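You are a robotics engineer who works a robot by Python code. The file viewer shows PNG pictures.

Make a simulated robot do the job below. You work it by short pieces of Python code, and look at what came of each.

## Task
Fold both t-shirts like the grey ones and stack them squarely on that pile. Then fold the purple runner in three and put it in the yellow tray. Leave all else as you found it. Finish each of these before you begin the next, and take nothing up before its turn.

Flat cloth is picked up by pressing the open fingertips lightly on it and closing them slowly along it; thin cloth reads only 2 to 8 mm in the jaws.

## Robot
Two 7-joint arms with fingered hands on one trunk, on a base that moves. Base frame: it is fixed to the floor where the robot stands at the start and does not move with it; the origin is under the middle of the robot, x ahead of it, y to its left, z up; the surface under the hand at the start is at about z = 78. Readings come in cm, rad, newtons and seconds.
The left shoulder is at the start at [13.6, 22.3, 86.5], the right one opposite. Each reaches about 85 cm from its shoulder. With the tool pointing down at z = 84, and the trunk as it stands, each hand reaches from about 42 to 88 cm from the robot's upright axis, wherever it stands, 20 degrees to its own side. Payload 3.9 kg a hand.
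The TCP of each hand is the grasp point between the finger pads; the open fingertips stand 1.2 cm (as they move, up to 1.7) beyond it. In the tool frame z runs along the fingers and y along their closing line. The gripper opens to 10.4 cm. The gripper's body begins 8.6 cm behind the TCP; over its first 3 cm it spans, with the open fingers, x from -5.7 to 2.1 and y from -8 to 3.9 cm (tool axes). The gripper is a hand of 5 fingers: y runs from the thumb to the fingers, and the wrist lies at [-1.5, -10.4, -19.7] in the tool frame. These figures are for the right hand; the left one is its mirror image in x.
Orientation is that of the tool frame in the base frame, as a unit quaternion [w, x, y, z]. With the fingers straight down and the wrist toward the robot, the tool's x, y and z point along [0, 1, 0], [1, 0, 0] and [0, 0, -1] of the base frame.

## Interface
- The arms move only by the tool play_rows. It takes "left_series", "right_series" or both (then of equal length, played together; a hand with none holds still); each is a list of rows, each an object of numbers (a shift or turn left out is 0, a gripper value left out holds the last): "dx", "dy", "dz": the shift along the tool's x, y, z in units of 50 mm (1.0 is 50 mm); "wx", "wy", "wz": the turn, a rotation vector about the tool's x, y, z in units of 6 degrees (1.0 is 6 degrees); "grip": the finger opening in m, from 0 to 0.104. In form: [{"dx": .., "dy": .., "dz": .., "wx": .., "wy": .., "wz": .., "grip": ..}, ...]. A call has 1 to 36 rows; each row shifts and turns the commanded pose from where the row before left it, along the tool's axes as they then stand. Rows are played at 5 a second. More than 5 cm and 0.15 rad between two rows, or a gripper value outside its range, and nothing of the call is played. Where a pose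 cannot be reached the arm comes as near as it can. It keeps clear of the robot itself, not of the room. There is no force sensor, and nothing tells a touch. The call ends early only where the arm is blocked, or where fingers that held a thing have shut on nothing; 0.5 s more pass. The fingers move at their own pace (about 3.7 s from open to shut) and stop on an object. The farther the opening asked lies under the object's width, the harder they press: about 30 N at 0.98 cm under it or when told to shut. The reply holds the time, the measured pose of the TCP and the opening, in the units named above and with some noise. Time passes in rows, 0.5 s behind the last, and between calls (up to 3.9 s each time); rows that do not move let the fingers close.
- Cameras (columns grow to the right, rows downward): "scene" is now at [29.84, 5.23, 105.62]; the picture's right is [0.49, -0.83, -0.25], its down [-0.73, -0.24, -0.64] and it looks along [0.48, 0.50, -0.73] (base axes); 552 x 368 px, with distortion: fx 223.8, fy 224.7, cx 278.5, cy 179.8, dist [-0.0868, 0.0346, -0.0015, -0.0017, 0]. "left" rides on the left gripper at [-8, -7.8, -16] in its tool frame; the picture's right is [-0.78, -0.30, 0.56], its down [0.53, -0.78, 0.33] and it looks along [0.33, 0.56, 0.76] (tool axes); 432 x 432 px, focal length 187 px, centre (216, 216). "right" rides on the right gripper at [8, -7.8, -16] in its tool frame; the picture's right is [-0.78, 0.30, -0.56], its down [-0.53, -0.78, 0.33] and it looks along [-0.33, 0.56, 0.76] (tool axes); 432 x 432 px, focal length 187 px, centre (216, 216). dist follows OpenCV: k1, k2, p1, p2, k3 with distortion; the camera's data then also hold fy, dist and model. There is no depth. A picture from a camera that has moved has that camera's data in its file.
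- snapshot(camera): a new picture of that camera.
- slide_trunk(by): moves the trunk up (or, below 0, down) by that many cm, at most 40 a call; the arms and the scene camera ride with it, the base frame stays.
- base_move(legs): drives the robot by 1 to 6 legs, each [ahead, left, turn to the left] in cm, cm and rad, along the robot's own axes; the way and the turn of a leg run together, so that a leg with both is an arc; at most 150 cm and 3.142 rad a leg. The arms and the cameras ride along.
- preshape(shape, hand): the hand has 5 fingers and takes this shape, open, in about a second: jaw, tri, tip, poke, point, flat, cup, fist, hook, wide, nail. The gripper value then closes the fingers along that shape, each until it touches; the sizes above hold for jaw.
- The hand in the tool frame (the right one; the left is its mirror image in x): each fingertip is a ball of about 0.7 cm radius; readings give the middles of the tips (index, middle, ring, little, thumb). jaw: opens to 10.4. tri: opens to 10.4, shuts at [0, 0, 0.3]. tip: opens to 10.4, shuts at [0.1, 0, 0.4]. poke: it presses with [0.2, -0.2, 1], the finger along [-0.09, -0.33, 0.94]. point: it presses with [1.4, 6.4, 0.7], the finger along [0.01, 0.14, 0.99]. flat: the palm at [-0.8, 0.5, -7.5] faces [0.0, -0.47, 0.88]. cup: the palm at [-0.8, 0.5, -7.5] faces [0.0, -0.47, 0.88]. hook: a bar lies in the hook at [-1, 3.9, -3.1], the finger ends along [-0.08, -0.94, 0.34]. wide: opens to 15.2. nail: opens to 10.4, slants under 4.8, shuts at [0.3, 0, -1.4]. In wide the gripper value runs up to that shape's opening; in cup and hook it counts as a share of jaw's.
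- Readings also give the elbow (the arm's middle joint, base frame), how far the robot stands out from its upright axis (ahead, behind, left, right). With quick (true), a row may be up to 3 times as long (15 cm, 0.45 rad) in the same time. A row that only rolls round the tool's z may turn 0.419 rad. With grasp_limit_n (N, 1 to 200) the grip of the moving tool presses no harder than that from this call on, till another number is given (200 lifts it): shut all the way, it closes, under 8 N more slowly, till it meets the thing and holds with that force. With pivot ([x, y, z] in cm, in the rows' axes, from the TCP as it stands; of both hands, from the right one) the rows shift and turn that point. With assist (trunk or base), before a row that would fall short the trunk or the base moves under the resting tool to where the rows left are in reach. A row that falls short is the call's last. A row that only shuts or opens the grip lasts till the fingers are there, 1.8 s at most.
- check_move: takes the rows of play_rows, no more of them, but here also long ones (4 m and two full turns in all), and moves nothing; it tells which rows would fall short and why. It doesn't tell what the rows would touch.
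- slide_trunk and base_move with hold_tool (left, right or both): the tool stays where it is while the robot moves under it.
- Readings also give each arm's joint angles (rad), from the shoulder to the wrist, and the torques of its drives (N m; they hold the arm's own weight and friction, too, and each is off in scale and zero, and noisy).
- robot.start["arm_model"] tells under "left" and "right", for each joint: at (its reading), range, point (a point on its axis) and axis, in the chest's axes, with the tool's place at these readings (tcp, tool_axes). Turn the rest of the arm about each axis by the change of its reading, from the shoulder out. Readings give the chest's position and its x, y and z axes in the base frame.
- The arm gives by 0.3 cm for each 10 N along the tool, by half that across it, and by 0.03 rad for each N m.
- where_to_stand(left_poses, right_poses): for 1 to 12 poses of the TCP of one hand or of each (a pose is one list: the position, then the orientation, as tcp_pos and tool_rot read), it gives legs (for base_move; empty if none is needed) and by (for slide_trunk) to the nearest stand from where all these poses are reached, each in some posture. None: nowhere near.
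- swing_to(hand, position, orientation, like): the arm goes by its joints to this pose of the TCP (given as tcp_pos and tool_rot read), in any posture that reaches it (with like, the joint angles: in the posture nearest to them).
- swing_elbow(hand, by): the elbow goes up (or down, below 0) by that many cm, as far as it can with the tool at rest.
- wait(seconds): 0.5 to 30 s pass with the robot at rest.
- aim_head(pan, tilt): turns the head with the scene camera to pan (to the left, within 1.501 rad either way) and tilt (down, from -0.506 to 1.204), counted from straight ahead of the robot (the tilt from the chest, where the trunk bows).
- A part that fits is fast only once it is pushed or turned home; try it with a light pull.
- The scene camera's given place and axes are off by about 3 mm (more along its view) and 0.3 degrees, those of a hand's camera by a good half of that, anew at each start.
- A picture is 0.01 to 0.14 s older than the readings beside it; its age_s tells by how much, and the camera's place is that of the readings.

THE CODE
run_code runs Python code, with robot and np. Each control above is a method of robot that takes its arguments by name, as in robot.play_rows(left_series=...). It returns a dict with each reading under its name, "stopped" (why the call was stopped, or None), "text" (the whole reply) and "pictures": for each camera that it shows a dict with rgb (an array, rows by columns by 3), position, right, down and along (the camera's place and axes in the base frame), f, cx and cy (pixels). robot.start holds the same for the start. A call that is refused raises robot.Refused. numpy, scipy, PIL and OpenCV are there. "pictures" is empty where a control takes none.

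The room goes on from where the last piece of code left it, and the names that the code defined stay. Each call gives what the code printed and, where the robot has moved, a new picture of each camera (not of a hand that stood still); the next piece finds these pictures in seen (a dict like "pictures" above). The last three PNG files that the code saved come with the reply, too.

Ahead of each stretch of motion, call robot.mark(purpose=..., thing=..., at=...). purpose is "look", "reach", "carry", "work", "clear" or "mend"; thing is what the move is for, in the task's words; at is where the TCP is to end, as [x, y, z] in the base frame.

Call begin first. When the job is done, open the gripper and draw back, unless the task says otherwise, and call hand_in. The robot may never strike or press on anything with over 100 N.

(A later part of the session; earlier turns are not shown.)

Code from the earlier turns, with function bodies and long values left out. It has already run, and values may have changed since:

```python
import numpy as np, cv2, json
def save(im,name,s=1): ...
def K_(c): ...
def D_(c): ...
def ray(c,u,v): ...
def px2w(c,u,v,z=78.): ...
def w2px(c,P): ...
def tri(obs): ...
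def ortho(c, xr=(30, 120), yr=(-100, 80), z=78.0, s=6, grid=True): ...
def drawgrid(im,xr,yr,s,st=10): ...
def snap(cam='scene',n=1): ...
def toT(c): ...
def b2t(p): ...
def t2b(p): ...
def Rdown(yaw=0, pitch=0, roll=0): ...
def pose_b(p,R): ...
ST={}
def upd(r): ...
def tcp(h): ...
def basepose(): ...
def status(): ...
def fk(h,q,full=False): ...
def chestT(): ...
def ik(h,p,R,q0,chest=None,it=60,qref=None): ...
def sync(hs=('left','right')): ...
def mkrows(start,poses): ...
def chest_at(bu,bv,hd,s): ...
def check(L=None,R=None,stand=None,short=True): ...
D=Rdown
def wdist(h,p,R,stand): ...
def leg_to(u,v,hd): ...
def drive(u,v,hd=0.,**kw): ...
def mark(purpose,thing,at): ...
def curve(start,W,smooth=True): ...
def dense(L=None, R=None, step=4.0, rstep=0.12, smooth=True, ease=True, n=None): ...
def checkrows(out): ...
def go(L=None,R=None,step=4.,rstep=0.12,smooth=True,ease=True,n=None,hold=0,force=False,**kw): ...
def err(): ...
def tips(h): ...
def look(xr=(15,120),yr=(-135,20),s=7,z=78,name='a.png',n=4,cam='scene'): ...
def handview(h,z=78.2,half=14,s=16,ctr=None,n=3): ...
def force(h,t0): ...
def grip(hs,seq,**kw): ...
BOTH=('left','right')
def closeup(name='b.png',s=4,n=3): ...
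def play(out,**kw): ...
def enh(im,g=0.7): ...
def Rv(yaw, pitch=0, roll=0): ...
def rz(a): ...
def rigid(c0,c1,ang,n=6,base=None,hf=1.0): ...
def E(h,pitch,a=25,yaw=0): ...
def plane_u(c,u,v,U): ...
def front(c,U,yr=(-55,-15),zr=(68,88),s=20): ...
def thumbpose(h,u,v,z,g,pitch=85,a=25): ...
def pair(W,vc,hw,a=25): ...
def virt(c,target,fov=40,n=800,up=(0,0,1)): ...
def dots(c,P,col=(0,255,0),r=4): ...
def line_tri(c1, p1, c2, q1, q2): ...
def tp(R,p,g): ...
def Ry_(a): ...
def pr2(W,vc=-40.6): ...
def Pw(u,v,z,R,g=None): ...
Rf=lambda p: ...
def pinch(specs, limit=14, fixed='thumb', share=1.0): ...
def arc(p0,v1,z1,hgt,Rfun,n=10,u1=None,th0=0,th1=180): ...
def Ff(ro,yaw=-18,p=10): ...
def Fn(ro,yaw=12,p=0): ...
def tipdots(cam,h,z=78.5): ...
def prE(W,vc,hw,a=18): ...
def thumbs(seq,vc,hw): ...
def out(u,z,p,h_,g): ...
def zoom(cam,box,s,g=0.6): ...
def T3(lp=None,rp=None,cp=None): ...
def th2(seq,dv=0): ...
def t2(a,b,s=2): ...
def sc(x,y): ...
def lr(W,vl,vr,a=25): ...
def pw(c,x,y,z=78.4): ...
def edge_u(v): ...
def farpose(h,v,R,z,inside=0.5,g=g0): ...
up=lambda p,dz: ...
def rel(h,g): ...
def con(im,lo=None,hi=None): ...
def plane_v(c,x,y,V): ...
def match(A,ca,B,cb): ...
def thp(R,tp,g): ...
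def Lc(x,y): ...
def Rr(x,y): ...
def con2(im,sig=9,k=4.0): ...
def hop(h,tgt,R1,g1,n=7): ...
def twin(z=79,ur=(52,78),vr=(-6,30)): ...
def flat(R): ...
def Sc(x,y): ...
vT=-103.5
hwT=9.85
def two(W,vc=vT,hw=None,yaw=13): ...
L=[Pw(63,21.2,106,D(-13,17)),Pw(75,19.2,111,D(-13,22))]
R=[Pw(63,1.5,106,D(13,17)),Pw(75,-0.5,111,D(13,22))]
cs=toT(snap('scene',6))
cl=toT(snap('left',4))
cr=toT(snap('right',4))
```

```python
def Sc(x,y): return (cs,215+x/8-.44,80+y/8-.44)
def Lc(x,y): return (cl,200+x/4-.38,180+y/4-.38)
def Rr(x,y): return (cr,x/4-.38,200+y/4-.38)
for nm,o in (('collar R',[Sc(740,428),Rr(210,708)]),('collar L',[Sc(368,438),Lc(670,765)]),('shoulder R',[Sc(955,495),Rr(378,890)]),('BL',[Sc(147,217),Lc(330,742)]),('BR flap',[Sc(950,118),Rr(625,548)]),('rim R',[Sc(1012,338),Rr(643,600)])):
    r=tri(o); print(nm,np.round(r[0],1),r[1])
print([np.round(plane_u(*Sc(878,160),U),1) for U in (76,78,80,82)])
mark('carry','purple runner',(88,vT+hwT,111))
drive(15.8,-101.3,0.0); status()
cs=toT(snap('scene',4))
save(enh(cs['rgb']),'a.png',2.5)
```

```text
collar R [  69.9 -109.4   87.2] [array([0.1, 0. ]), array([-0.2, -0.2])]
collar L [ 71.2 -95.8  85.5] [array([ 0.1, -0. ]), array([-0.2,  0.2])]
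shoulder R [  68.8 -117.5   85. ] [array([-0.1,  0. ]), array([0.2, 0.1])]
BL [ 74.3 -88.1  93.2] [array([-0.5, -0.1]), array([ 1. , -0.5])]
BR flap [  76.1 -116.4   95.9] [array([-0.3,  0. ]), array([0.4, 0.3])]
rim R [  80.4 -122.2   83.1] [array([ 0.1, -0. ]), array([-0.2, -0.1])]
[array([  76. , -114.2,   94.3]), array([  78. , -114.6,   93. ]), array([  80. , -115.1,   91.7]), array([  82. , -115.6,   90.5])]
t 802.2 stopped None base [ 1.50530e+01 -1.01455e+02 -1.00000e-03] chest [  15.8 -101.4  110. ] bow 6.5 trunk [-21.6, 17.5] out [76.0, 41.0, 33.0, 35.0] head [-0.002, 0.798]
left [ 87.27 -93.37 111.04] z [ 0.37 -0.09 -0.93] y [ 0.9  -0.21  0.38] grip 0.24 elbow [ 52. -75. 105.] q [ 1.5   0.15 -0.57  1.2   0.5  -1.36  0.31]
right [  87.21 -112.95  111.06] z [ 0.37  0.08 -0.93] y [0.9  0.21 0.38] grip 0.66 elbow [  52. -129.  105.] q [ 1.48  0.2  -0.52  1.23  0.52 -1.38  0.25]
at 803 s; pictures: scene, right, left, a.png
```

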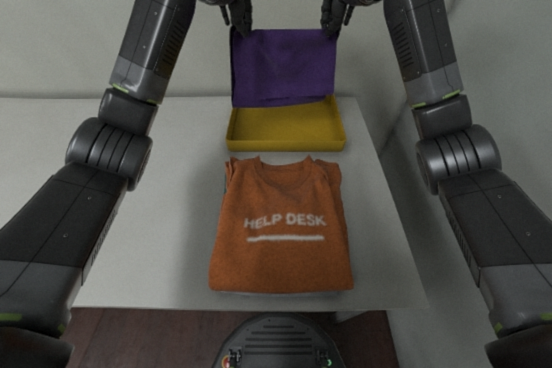

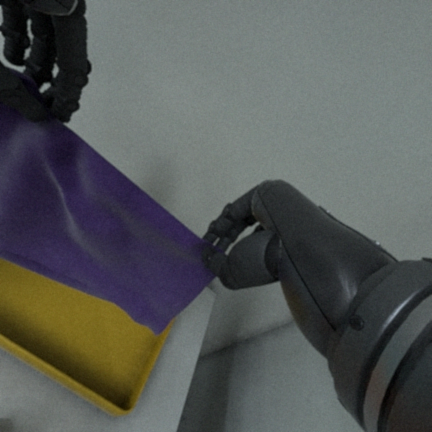

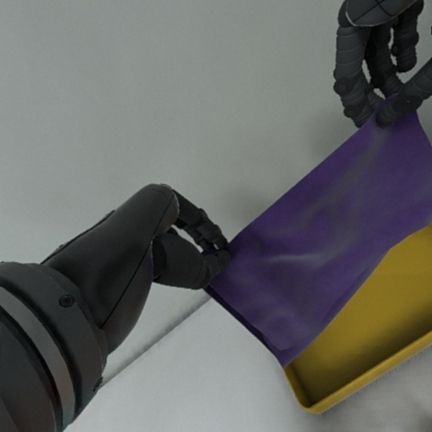

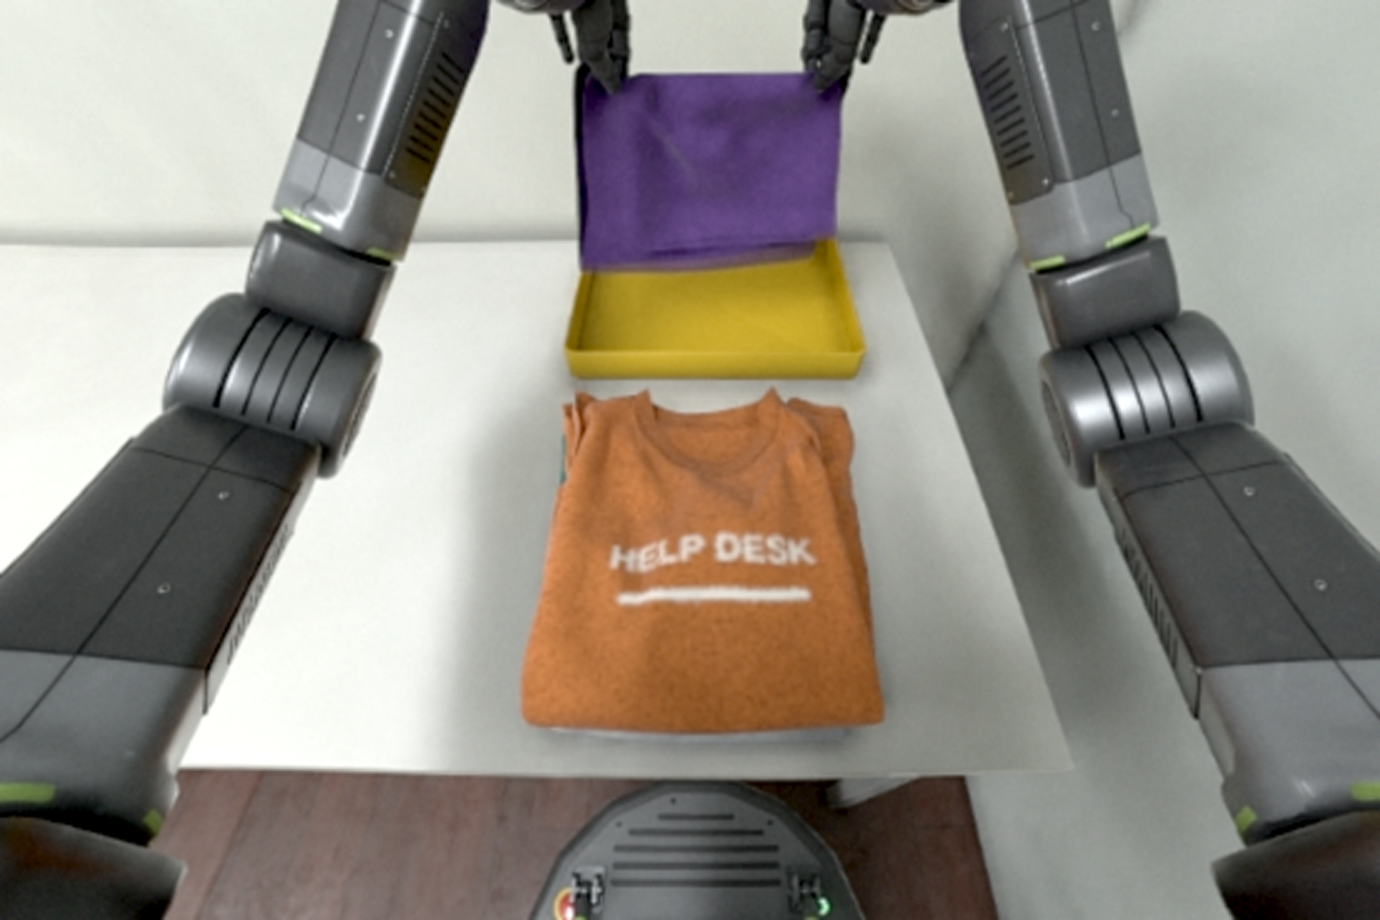

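```python
mark('carry','purple runner',(88.3,-94.7,98.5))
r_=robot.slide_trunk(by=-5.0); upd(r_); sync(); status()
L=[Pw(88.3,-94.7,98.3,D(-15,22))];R=[Pw(85.8,-114.25,98.3,D(9,22))]
print(check(L,R))
go(L,R,step=1.5)
status()
cs=toT(snap('scene',4));cl=toT(snap('left',3)); cr=toT(snap('right',3))
save(enh(cs['rgb'][50:190,205:365]),'a.png',7); save(enh(cl['rgb']),'b.png',2); save(enh(cr['rgb']),'c.png',2)
```

```text
t 805.0 stopped None base [ 1.50440e+01 -1.01451e+02 -1.00000e-03] chest [  17.8 -101.4  104.7] bow 10.6 trunk [-16.6, 22.5] out [76.0, 43.0, 30.0, 33.0] head [-0.002, 0.798]
left [ 87.19 -93.39 106.13] z [ 0.37 -0.09 -0.93] y [ 0.9  -0.21  0.38] grip 0.24 elbow [ 54. -78.  98.] q [ 1.51  0.07 -0.4   1.3   0.36 -1.48  0.23]
right [  87.09 -112.94  106.2 ] z [ 0.37  0.08 -0.93] y [0.9  0.21 0.38] grip 0.66 elbow [  53. -127.   97.] q [ 1.49  0.14 -0.37  1.34  0.41 -1.5   0.2 ]
every row is in reach
t 807.7 stopped None base [ 1.50440e+01 -1.01451e+02 -1.00000e-03] chest [  17.9 -101.4  104.7] bow 10.6 trunk [-16.6, 22.5] out [77.0, 43.0, 35.0, 37.0] head [-0.002, 0.798]
left [ 88.39 -94.69  98.14] z [ 0.36 -0.09 -0.93] y [ 0.9  -0.24  0.37] grip 0.24 elbow [ 52. -74.  95.] q [ 1.41  0.18 -0.61  1.32  0.47 -1.29  0.36]
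right [  85.96 -114.21   98.11] z [ 0.37  0.06 -0.93] y [0.92 0.15 0.37] grip 0.66 elbow [  51. -131.   92.] q [ 1.3   0.26 -0.48  1.51  0.4  -1.43  0.35]
at 808 s; pictures: scene, right, left, a.png, b.png, c.png
```

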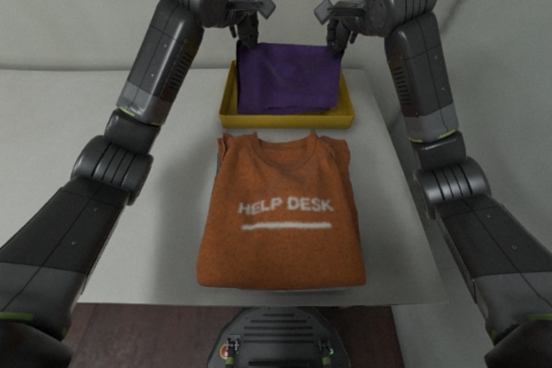

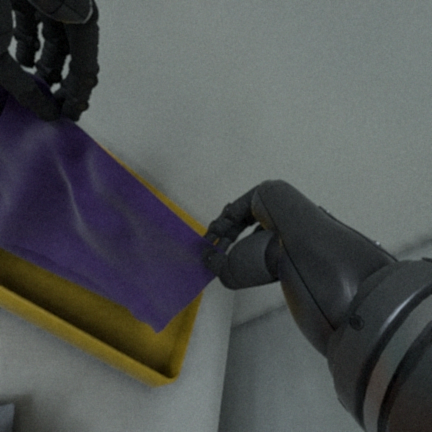

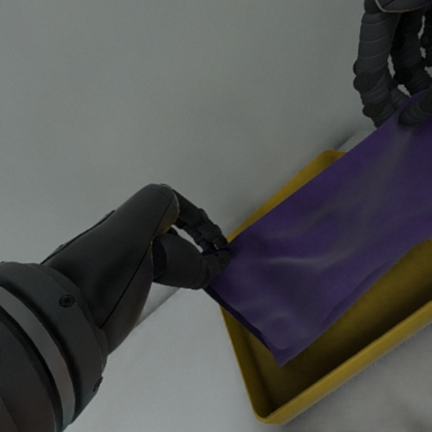

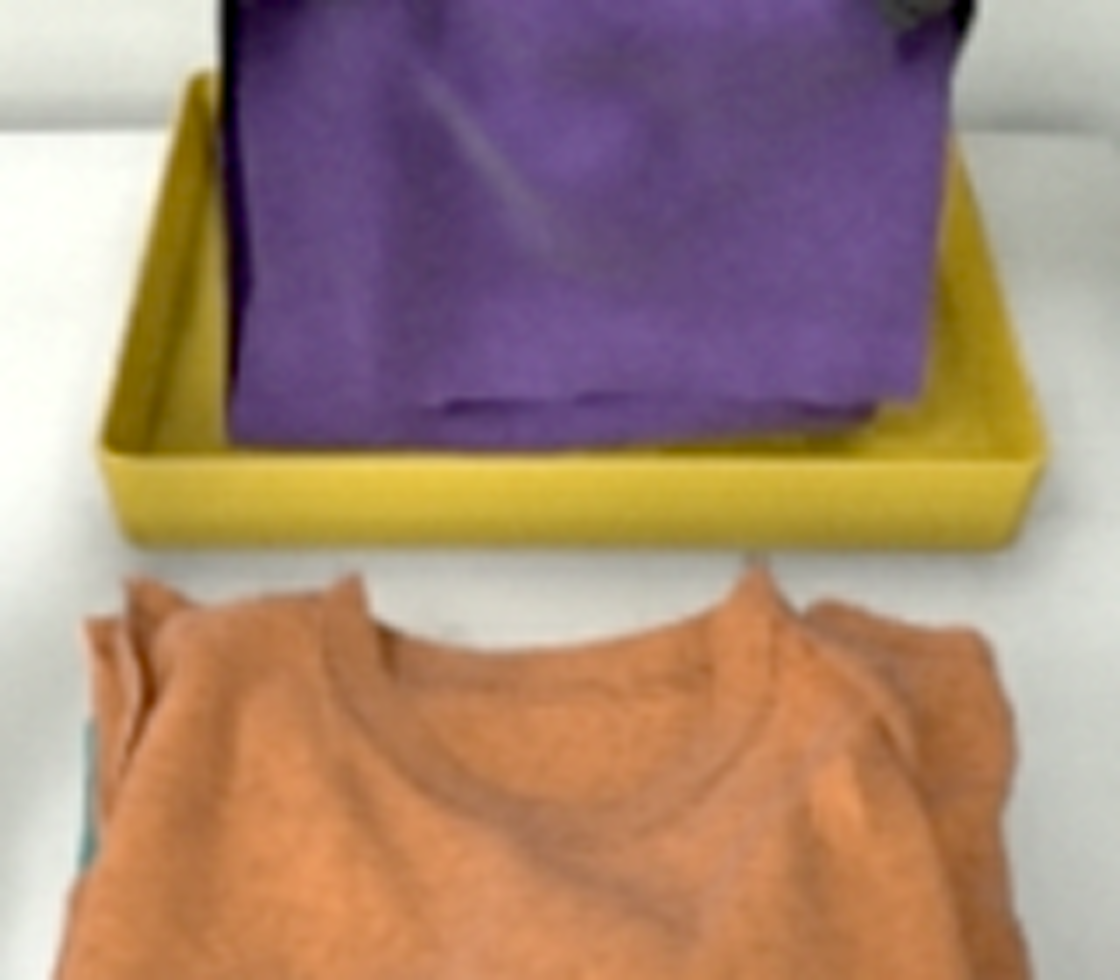

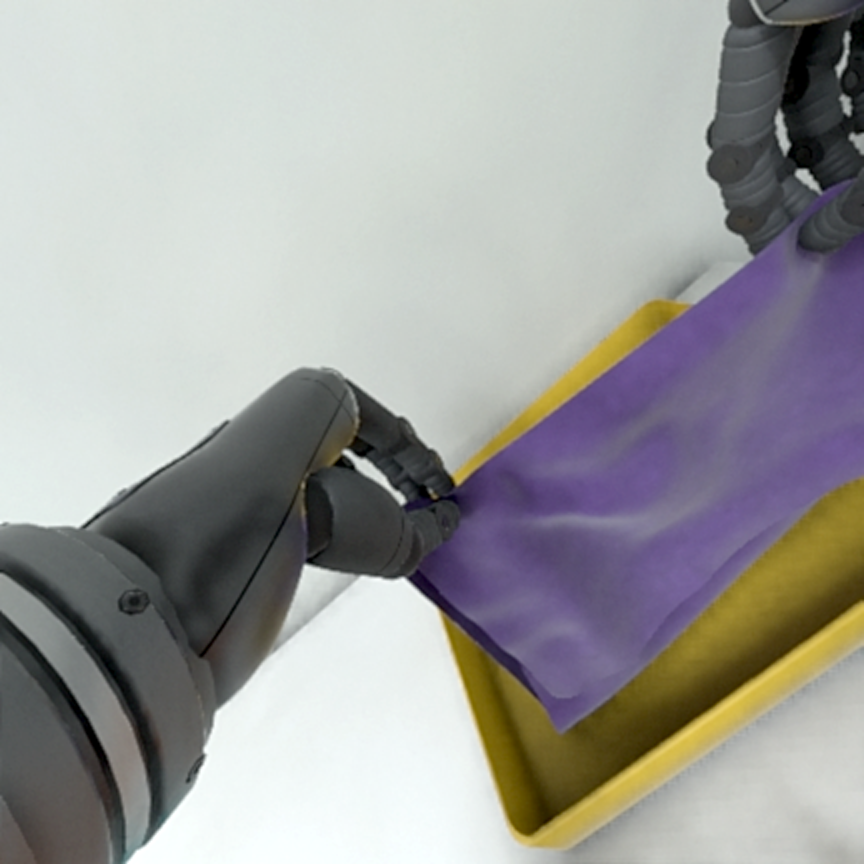

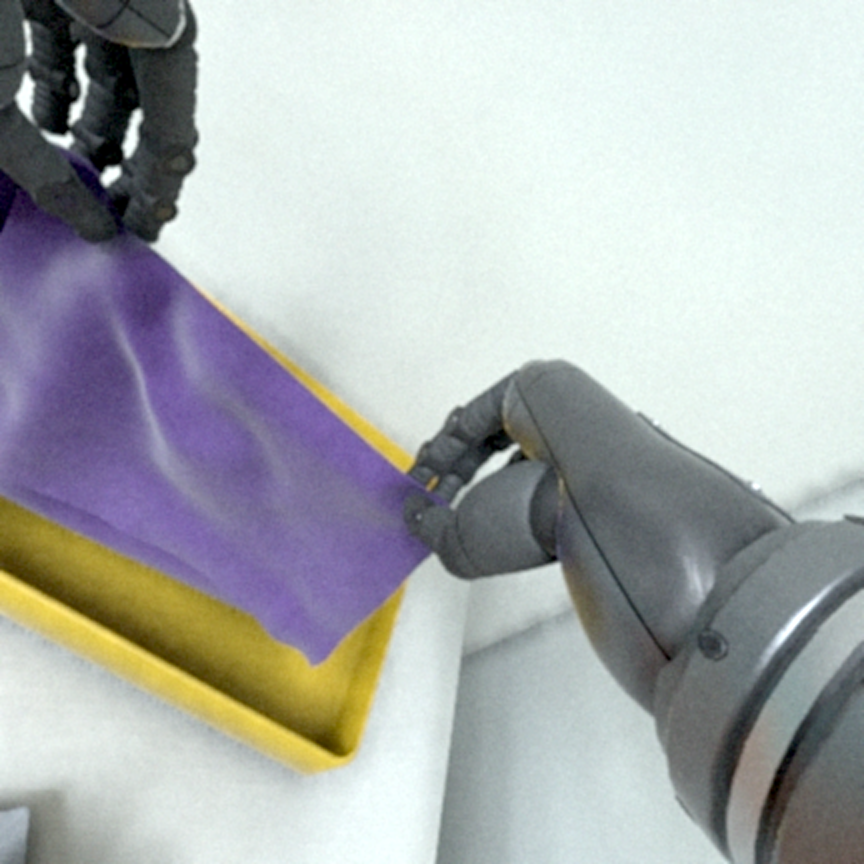

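```python
mark('carry','purple runner',(101,-94.7,81))
L=[Pw(89.0,-94.7,96.5,D(-15,22)),Pw(90.8,-94.7,94.3,D(-14,21)),Pw(93.5,-94.7,91,D(-14,20))]
R=[Pw(86.8,-114.25,96.5,D(9,22)),Pw(89.1,-114.3,94.3,D(10,21)),Pw(92.4,-114.35,91,D(11,20))]
print(check(L,R))
go(L,R,step=1.0)
status()
cs=toT(snap('scene',4));cl=toT(snap('left',3)); cr=toT(snap('right',3))
save(enh(cs['rgb'][40:160,205:365]),'a.png',7); save(enh(cl['rgb']),'b.png',2); save(enh(cr['rgb']),'c.png',2)
```

```text
every row is in reach
t 811.1 stopped None base [ 1.50440e+01 -1.01451e+02 -1.00000e-03] chest [  17.9 -101.4  104.7] bow 10.6 trunk [-16.6, 22.5] out [82.0, 43.0, 32.0, 35.0] head [-0.002, 0.798]
left [ 93.65 -94.66  90.9 ] z [ 0.33 -0.08 -0.94] y [ 0.91 -0.23  0.34] grip 0.24 elbow [ 53. -77.  94.] q [ 1.4   0.11 -0.64  1.01  0.45 -1.06  0.28]
right [  92.56 -114.34   90.75] z [ 0.33  0.07 -0.94] y [0.92 0.18 0.34] grip 0.66 elbow [  51. -129.   92.] q [ 1.31  0.19 -0.5   1.15  0.42 -1.14  0.22]
at 811 s; pictures: scene, right, left, a.png, b.png, c.png
```

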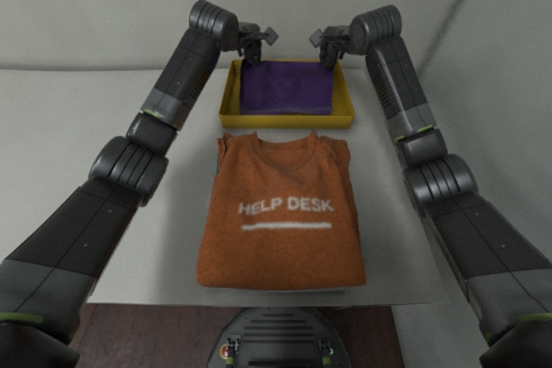

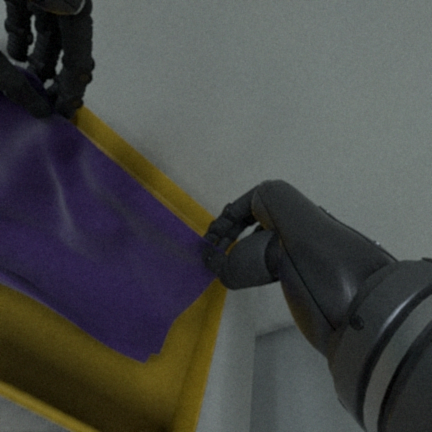

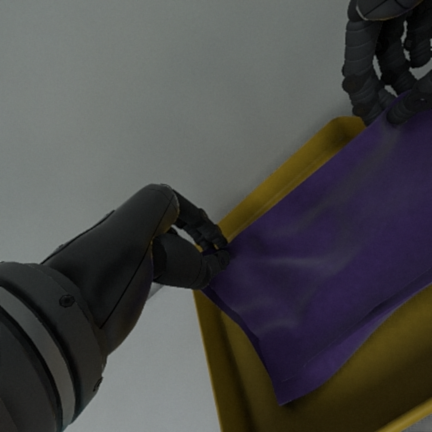

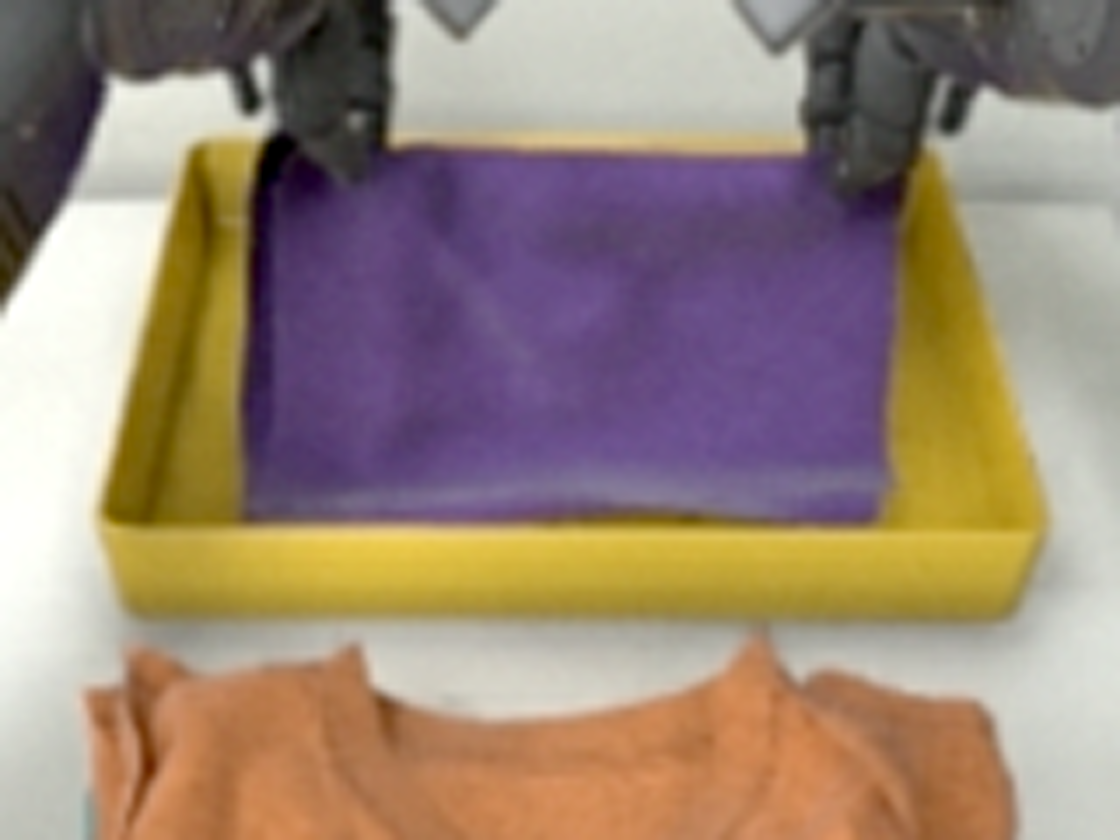

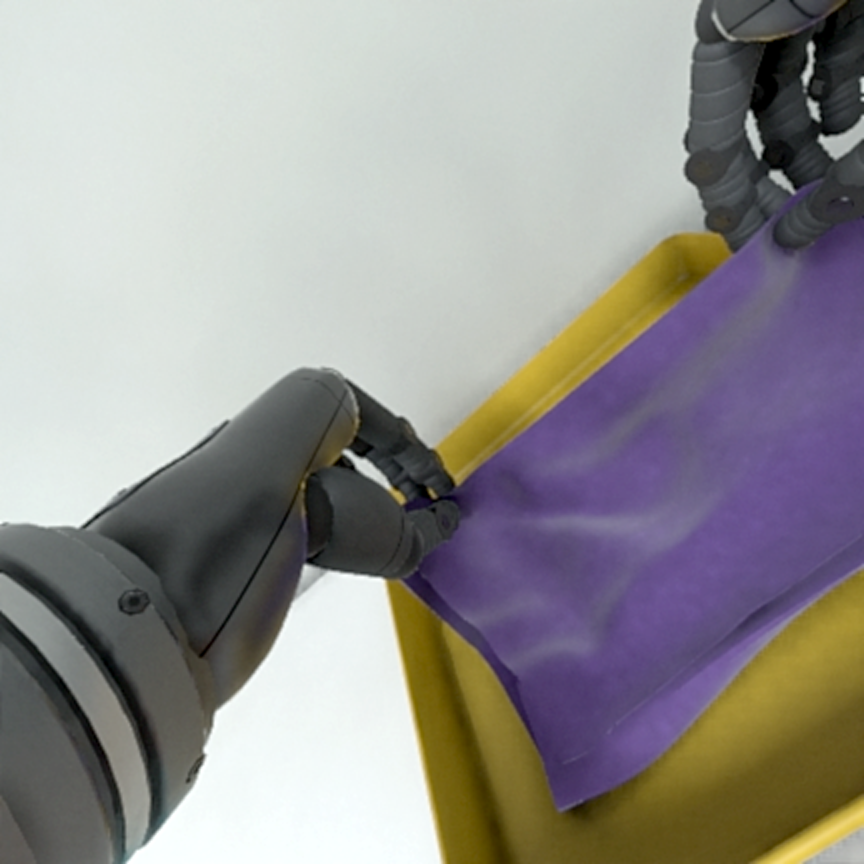

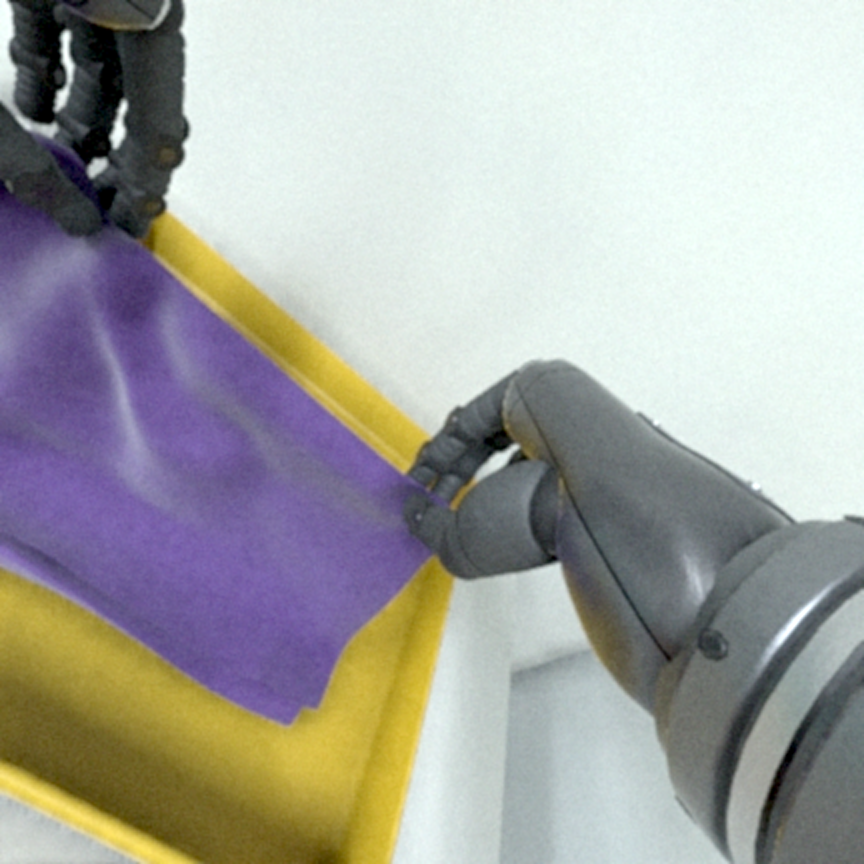

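```python
for z in (78.5,79.5):
    print(z,'L',pw(cl,560,812,z),pw(cl,660,757,z),pw(cl,790,625,z),'R',pw(cr,291,725,z),pw(cr,318,707,z),pw(cr,100,617,z))
print('far wall foot',pw(cl,600,375,78.4),pw(cl,685,300,78.4),pw(cr,350,410,78.4),' far rim',pw(cl,560,335,83.1),pw(cr,300,330,83.1))
def Sc(x,y): return (cs,205+x/7-.43,40+y/7-.43)
print(tri([Sc(878,520),(cr,291/2-.25,725/2-.25)]), tri([Sc(247,520),(cl,560/2-.25,812/2-.25)]))
for p in (20,25,30):
  for u in (101,102,103):
    print(p,u,check([Pw(u,-94.7,81.3,D(-13,p))],[Pw(u,-114.4,81.3,D(13,p))])[:110])
```

```text
78.5 L [ 84.5 -88.9  78.5] [ 84.1 -94.7  78.5] [  85.3 -103.3   78.5] R [  85.6 -117.2   78.5] [  87.  -118.2   78.5] [  85.3 -106.1   78.5]
79.5 L [ 84.2 -89.4  79.5] [ 83.9 -94.9  79.5] [  85.1 -103.1   79.5] R [  85.4 -116.9   79.5] [  86.7 -117.8   79.5] [  85.  -106.2   79.5]
far wall foot [ 106.9 -109.7   78.4] [ 107.  -119.4   78.4] [ 110.4 -108.    78.4]  far rim [ 109.3 -109.4   83.1] [ 108.6 -100.1   83.1]
(array([  85.50781193, -117.03141104,   78.97617669]), [array([ 0., -0.]), array([-0.1, -0. ])]) (array([ 84.05899736, -89.84917049,  80.19727482]), [array([-0.6, -0.3]), array([ 1.9, -0.5])])
20 101 left hand would fall short: row 1 (row 1: the arm is stretched; short by 2.8 cm and 0.0 rad; the last pose is 
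20 102 left hand would fall short: row 1 (row 1: the arm is stretched; short by 4.2 cm and 0.0 rad; the last pose is 
20 103 left hand would fall short: row 1 (row 1: the arm is stretched; short by 5.3 cm and 0.0 rad; the last pose is 
25 101 left hand would fall short: row 1 (row 1: the arm is stretched; short by 1.4 cm and 0.017 rad; the last pose i
25 102 left hand would fall short: row 1 (row 1: the arm is stretched; short by 3.0 cm and 0.017 rad; the last pose i
25 103 left hand would fall short: row 1 (row 1: the arm is stretched; short by 4.3 cm and 0.035 rad; the last pose i
30 101 every row is in reach
30 102 left hand would fall short: row 1 (row 1: the arm is stretched; short by 1.8 cm and 0.017 rad; the last pose i
30 103 left hand would fall short: row 1 (row 1: the arm is stretched; short by 3.1 cm and 0.035 rad; the last pose i
at 811 s; pictures: scene
```

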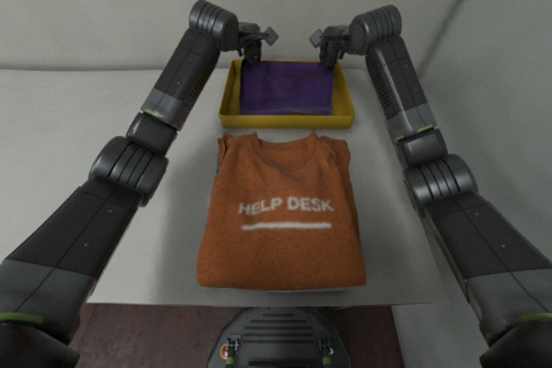

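```python
L=[Pw(96,-94.7,89.5,D(-13,22)),Pw(98.3,-94.7,87.8,D(-13,24))];R=[Pw(95.6,-114.4,89.4,D(12,22)),Pw(98.3,-114.4,87.8,D(13,24))]
t=check(L,R); print(t)
if t.startswith('every'):
    go(L,R,step=1.2)
    r_=robot.slide_trunk(by=-3.5); upd(r_); sync(); status()
    for p in (20,24,28):
      for u in (101.5,102.3):
        print(p,u,check([Pw(u,-94.7,81.3,D(-13,p))],[Pw(u,-114.4,81.3,D(13,p))])[:110])
cl=toT(snap('left',3)); cr=toT(snap('right',3))
save(enh(cl['rgb']),'b.png',2); save(enh(cr['rgb']),'c.png',2)
```

```text
every row is in reach
t 814.8 stopped None base [ 1.5039e+01 -1.0146e+02 -1.0000e-03] chest [  19.5 -101.4  100.9] bow 13.9 trunk [-13.1, 26.0] out [87.0, 44.0, 28.0, 31.0] head [-0.002, 0.798]
left [ 98.28 -94.61  84.39] z [ 0.4  -0.09 -0.91] y [ 0.89 -0.21  0.41] grip 0.24 elbow [ 54. -81.  88.] q [ 1.4  -0.03 -0.37  0.85  0.25 -0.89  0.11]
right [  98.33 -114.4    84.24] z [ 0.4   0.09 -0.91] y [0.89 0.21 0.41] grip 0.66 elbow [  53. -126.   88.] q [ 1.36  0.08 -0.32  0.92  0.36 -0.92 -0.  ]
20 101.5 left hand would fall short: row 1 (row 1: the arm is stretched; short by 0.5 cm and 0.0 rad; the last pose is 
20 102.3 left hand would fall short: row 1 (row 1: the arm is stretched; short by 1.3 cm and 0.017 rad; the last pose i
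24 101.5 every row is in reach
24 102.3 left hand would fall short: row 1 (row 1: the arm is stretched; short by 0.4 cm and 0.0 rad; the last pose is 
28 101.5 every row is in reach
28 102.3 every row is in reach
at 815 s; pictures: scene, right, left, b.png, c.png
```

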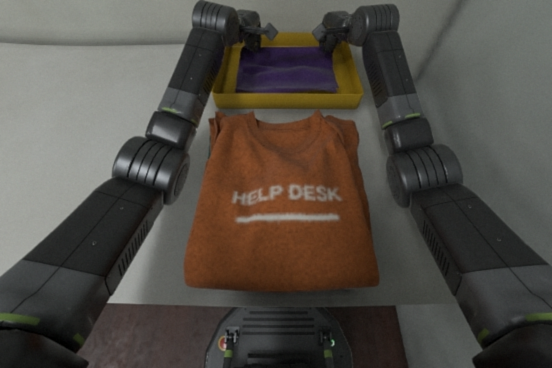

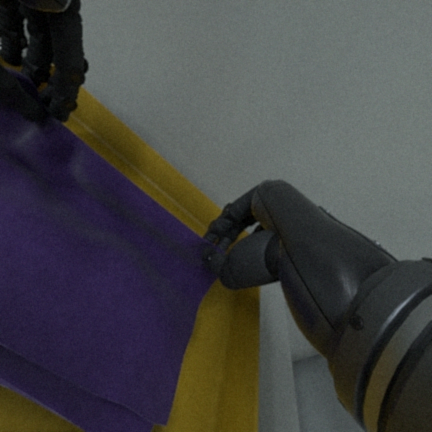

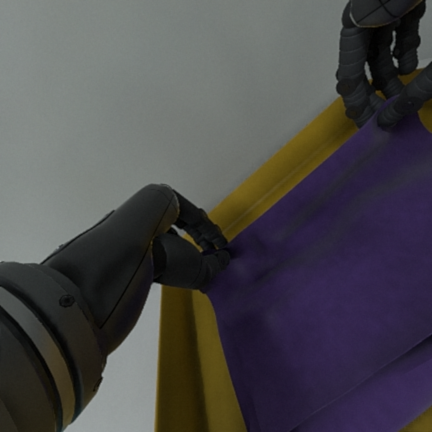

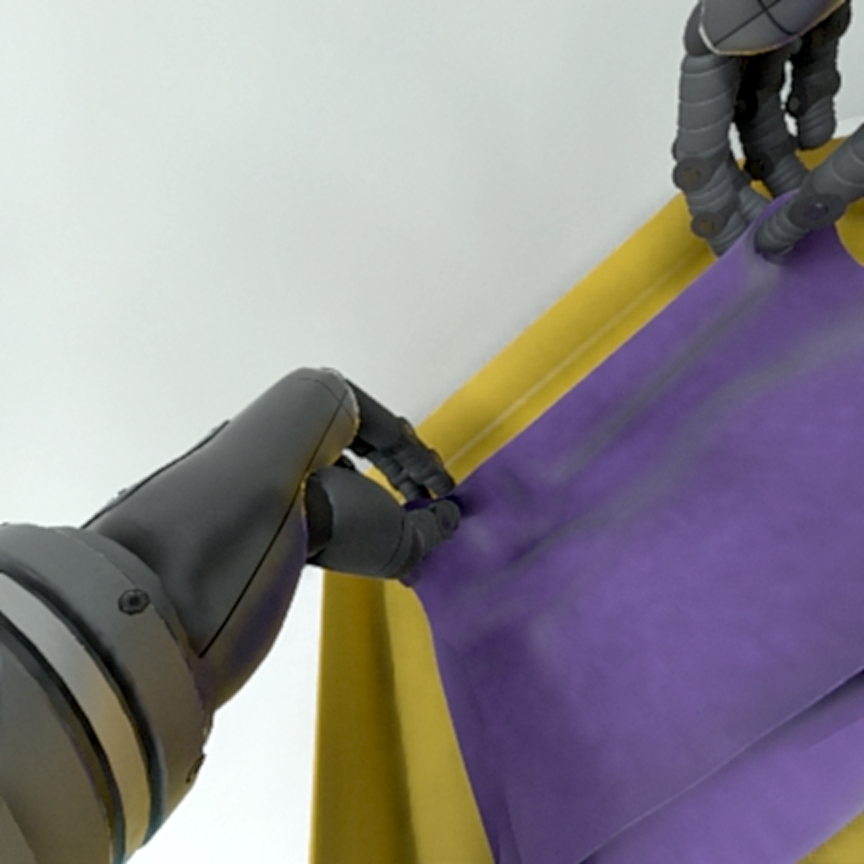

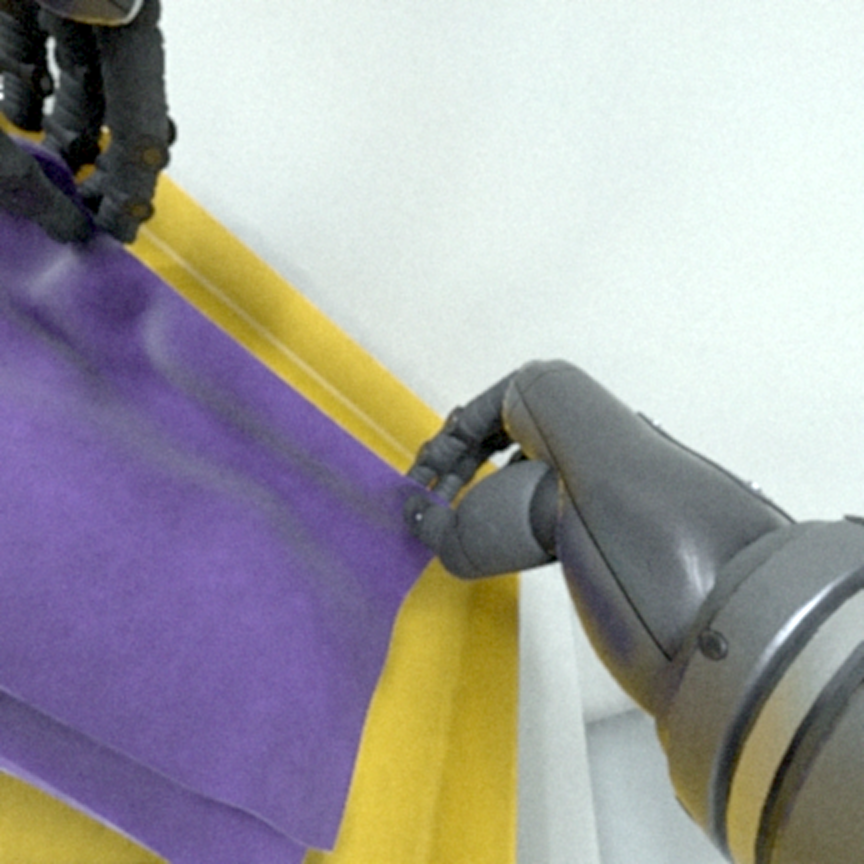

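```python
mark('carry','purple runner',(102,-94.7,81))
for h in BOTH:
    r_=robot.swing_elbow(hand=h,by=6); upd(r_)
    if r_['stopped']: print(r_['text'][:300])
status()
L=[Pw(100.3,-94.7,83,D(-13,25)),Pw(102,-94.7,81.0,D(-13,27))];R=[Pw(100.3,-114.4,83,D(13,25)),Pw(102,-114.4,81.0,D(13,27))]
t=check(L,R); print(t)
if t.startswith('every'):
    go(L,R,step=0.9); status()
cs=toT(snap('scene',4));cl=toT(snap('left',3)); cr=toT(snap('right',3))
save(enh(cs['rgb'][15:135,195:380]),'a.png',6); save(enh(cl['rgb']),'b.png',2); save(enh(cr['rgb']),'c.png',2)
```

```text
t 818.3 stopped None base [ 1.50440e+01 -1.01451e+02 -1.00000e-03] chest [  19.6 -101.4  100.9] bow 14.0 trunk [-13.1, 26.0] out [87.0, 44.0, 35.0, 39.0] head [-0.002, 0.798]
left [ 98.43 -94.7   84.27] z [ 0.4  -0.09 -0.91] y [ 0.89 -0.21  0.41] grip 0.24 elbow [ 55. -74.  95.] q [ 1.62  0.2  -1.16  0.85  0.71 -0.73  0.53]
right [  98.5  -114.42   84.12] z [ 0.4   0.09 -0.91] y [0.89 0.2  0.41] grip 0.66 elbow [  54. -132.   94.] q [ 1.58  0.33 -1.1   0.91  0.79 -0.72  0.4 ]
every row is in reach
t 821.2 stopped None base [ 1.50440e+01 -1.01451e+02 -1.00000e-03] chest [  19.6 -101.4  100.9] bow 14.0 trunk [-13.1, 26.0] out [90.0, 44.0, 29.0, 34.0] head [-0.002, 0.798]
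left [102.15 -94.85  80.78] z [ 0.44 -0.1  -0.89] y [ 0.87 -0.2   0.45] grip 0.24 elbow [ 55. -80.  95.] q [ 1.62  0.02 -1.12  0.42  0.83 -0.48  0.29]
right [ 102.12 -114.49   80.86] z [ 0.44  0.1  -0.89] y [0.87 0.2  0.45] grip 0.66 elbow [  55. -128.   94.] q [ 1.58  0.18 -1.07  0.57  0.88 -0.51  0.2 ]
at 821 s; pictures: scene, right, left, a.png, b.png, c.png
```

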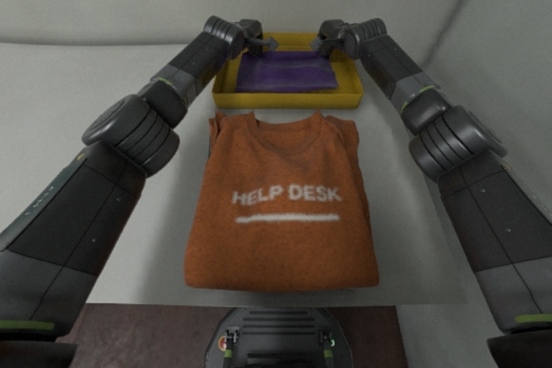

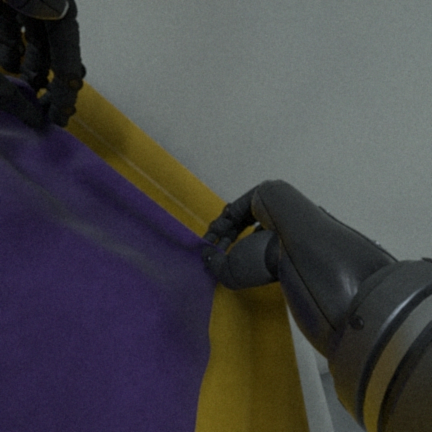

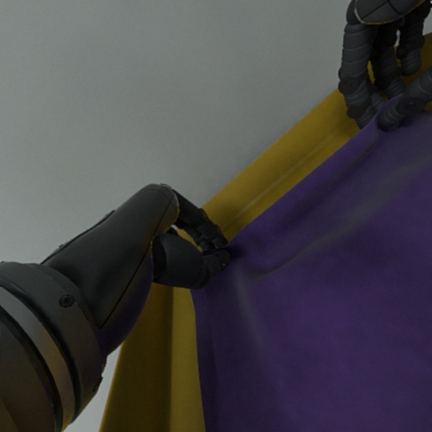

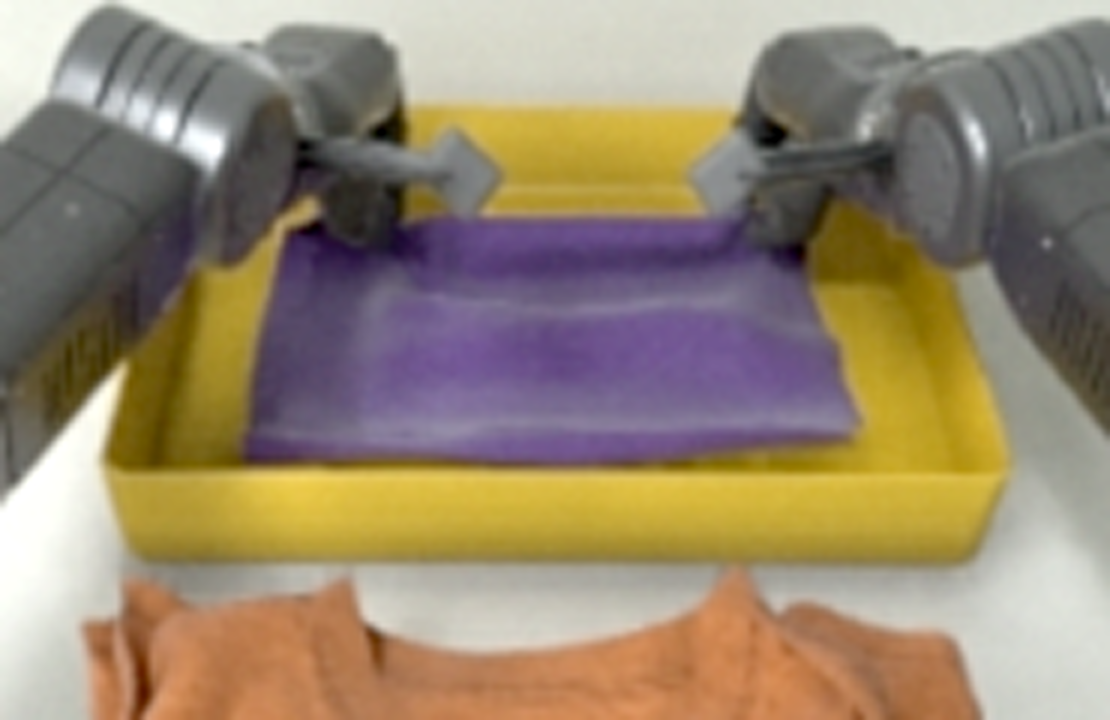

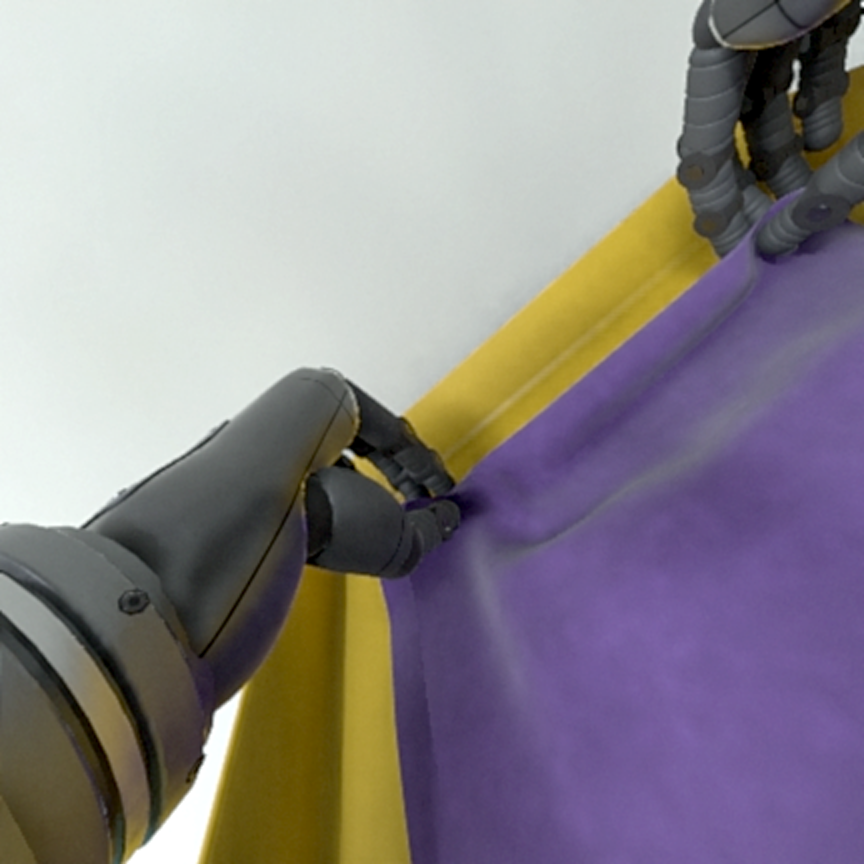

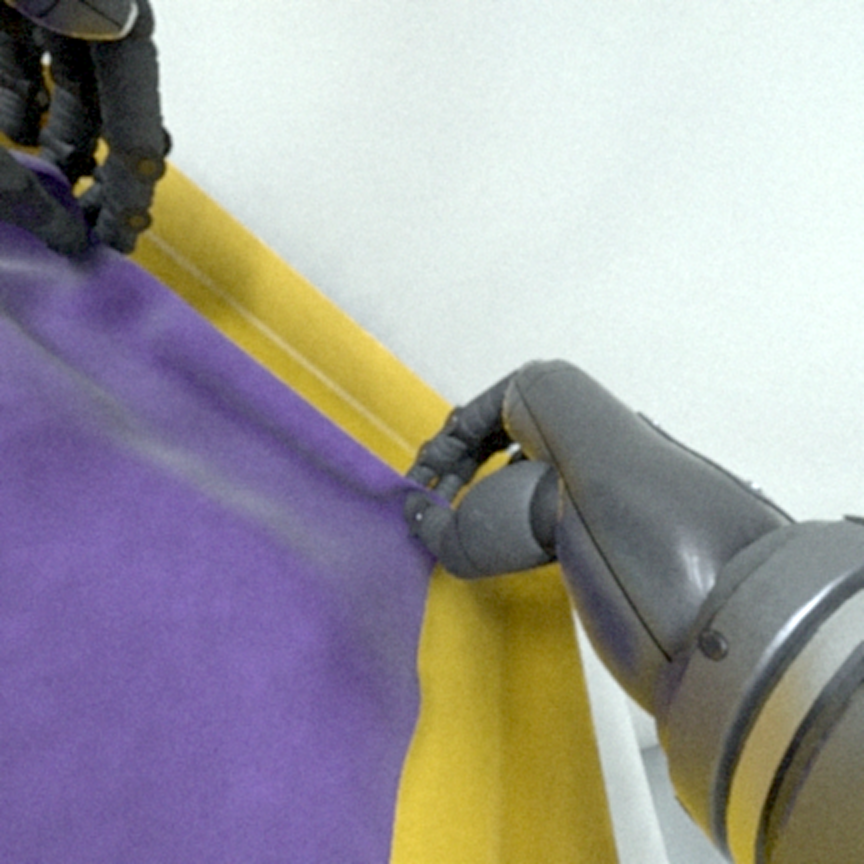

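```python
def rel2(v,yaw):
    S=[(101.9,80.65,0),(101.8,80.35,0),(101.85,80.45,1.3),(101.95,80.6,1.8),(102.0,80.75,2.3),(102.0,80.9,2.8),(102.0,80.95,2.9),(102.0,80.95,2.9),(101.9,81.6,2.9),(101.6,83,2.9),(101.2,85,2.9),(100.7,87.5,3.2),(100.2,90,3.6),(99.8,92,4)]
    return [Pw(u,v,z,D(yaw,27),g) for u,z,g in S]
L=rel2(-94.7,-13);R=rel2(-114.4,13)
t=check(L,R); print(t)
mark('clear','purple runner',L[-1][0])
try: go(L,R,n=len(L),ease=False,smooth=False)
except RuntimeError as e: print(str(e)[:200]); sync()
status()
cs=toT(snap('scene',4));cl=toT(snap('left',4)); cr=toT(snap('right',4))
save(enh(cs['rgb'][15:135,195:380]),'a.png',6); save(enh(cl['rgb']),'b.png',2); save(enh(cr['rgb']),'c.png',2)
```

```text
every row is in reach
t 825.2 stopped None base [ 1.50440e+01 -1.01451e+02 -1.00000e-03] chest [  19.7 -101.4  100.8] bow 14.1 trunk [-13.1, 26.0] out [89.0, 44.0, 33.0, 38.0] head [-0.002, 0.798]
left [ 99.94 -94.78  91.81] z [ 0.44 -0.1  -0.89] y [ 0.87 -0.2   0.45] grip 4.09 elbow [ 56. -76.  99.] q [ 1.75  0.16 -1.13  0.75  0.79 -0.75  0.44]
right [  99.94 -114.36   91.94] z [ 0.44  0.1  -0.89] y [0.87 0.2  0.45] grip 3.81 elbow [  55. -131.   98.] q [ 1.72  0.29 -1.08  0.83  0.86 -0.76  0.34]
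at 825 s; pictures: scene, right, left, a.png, b.png, c.png
```

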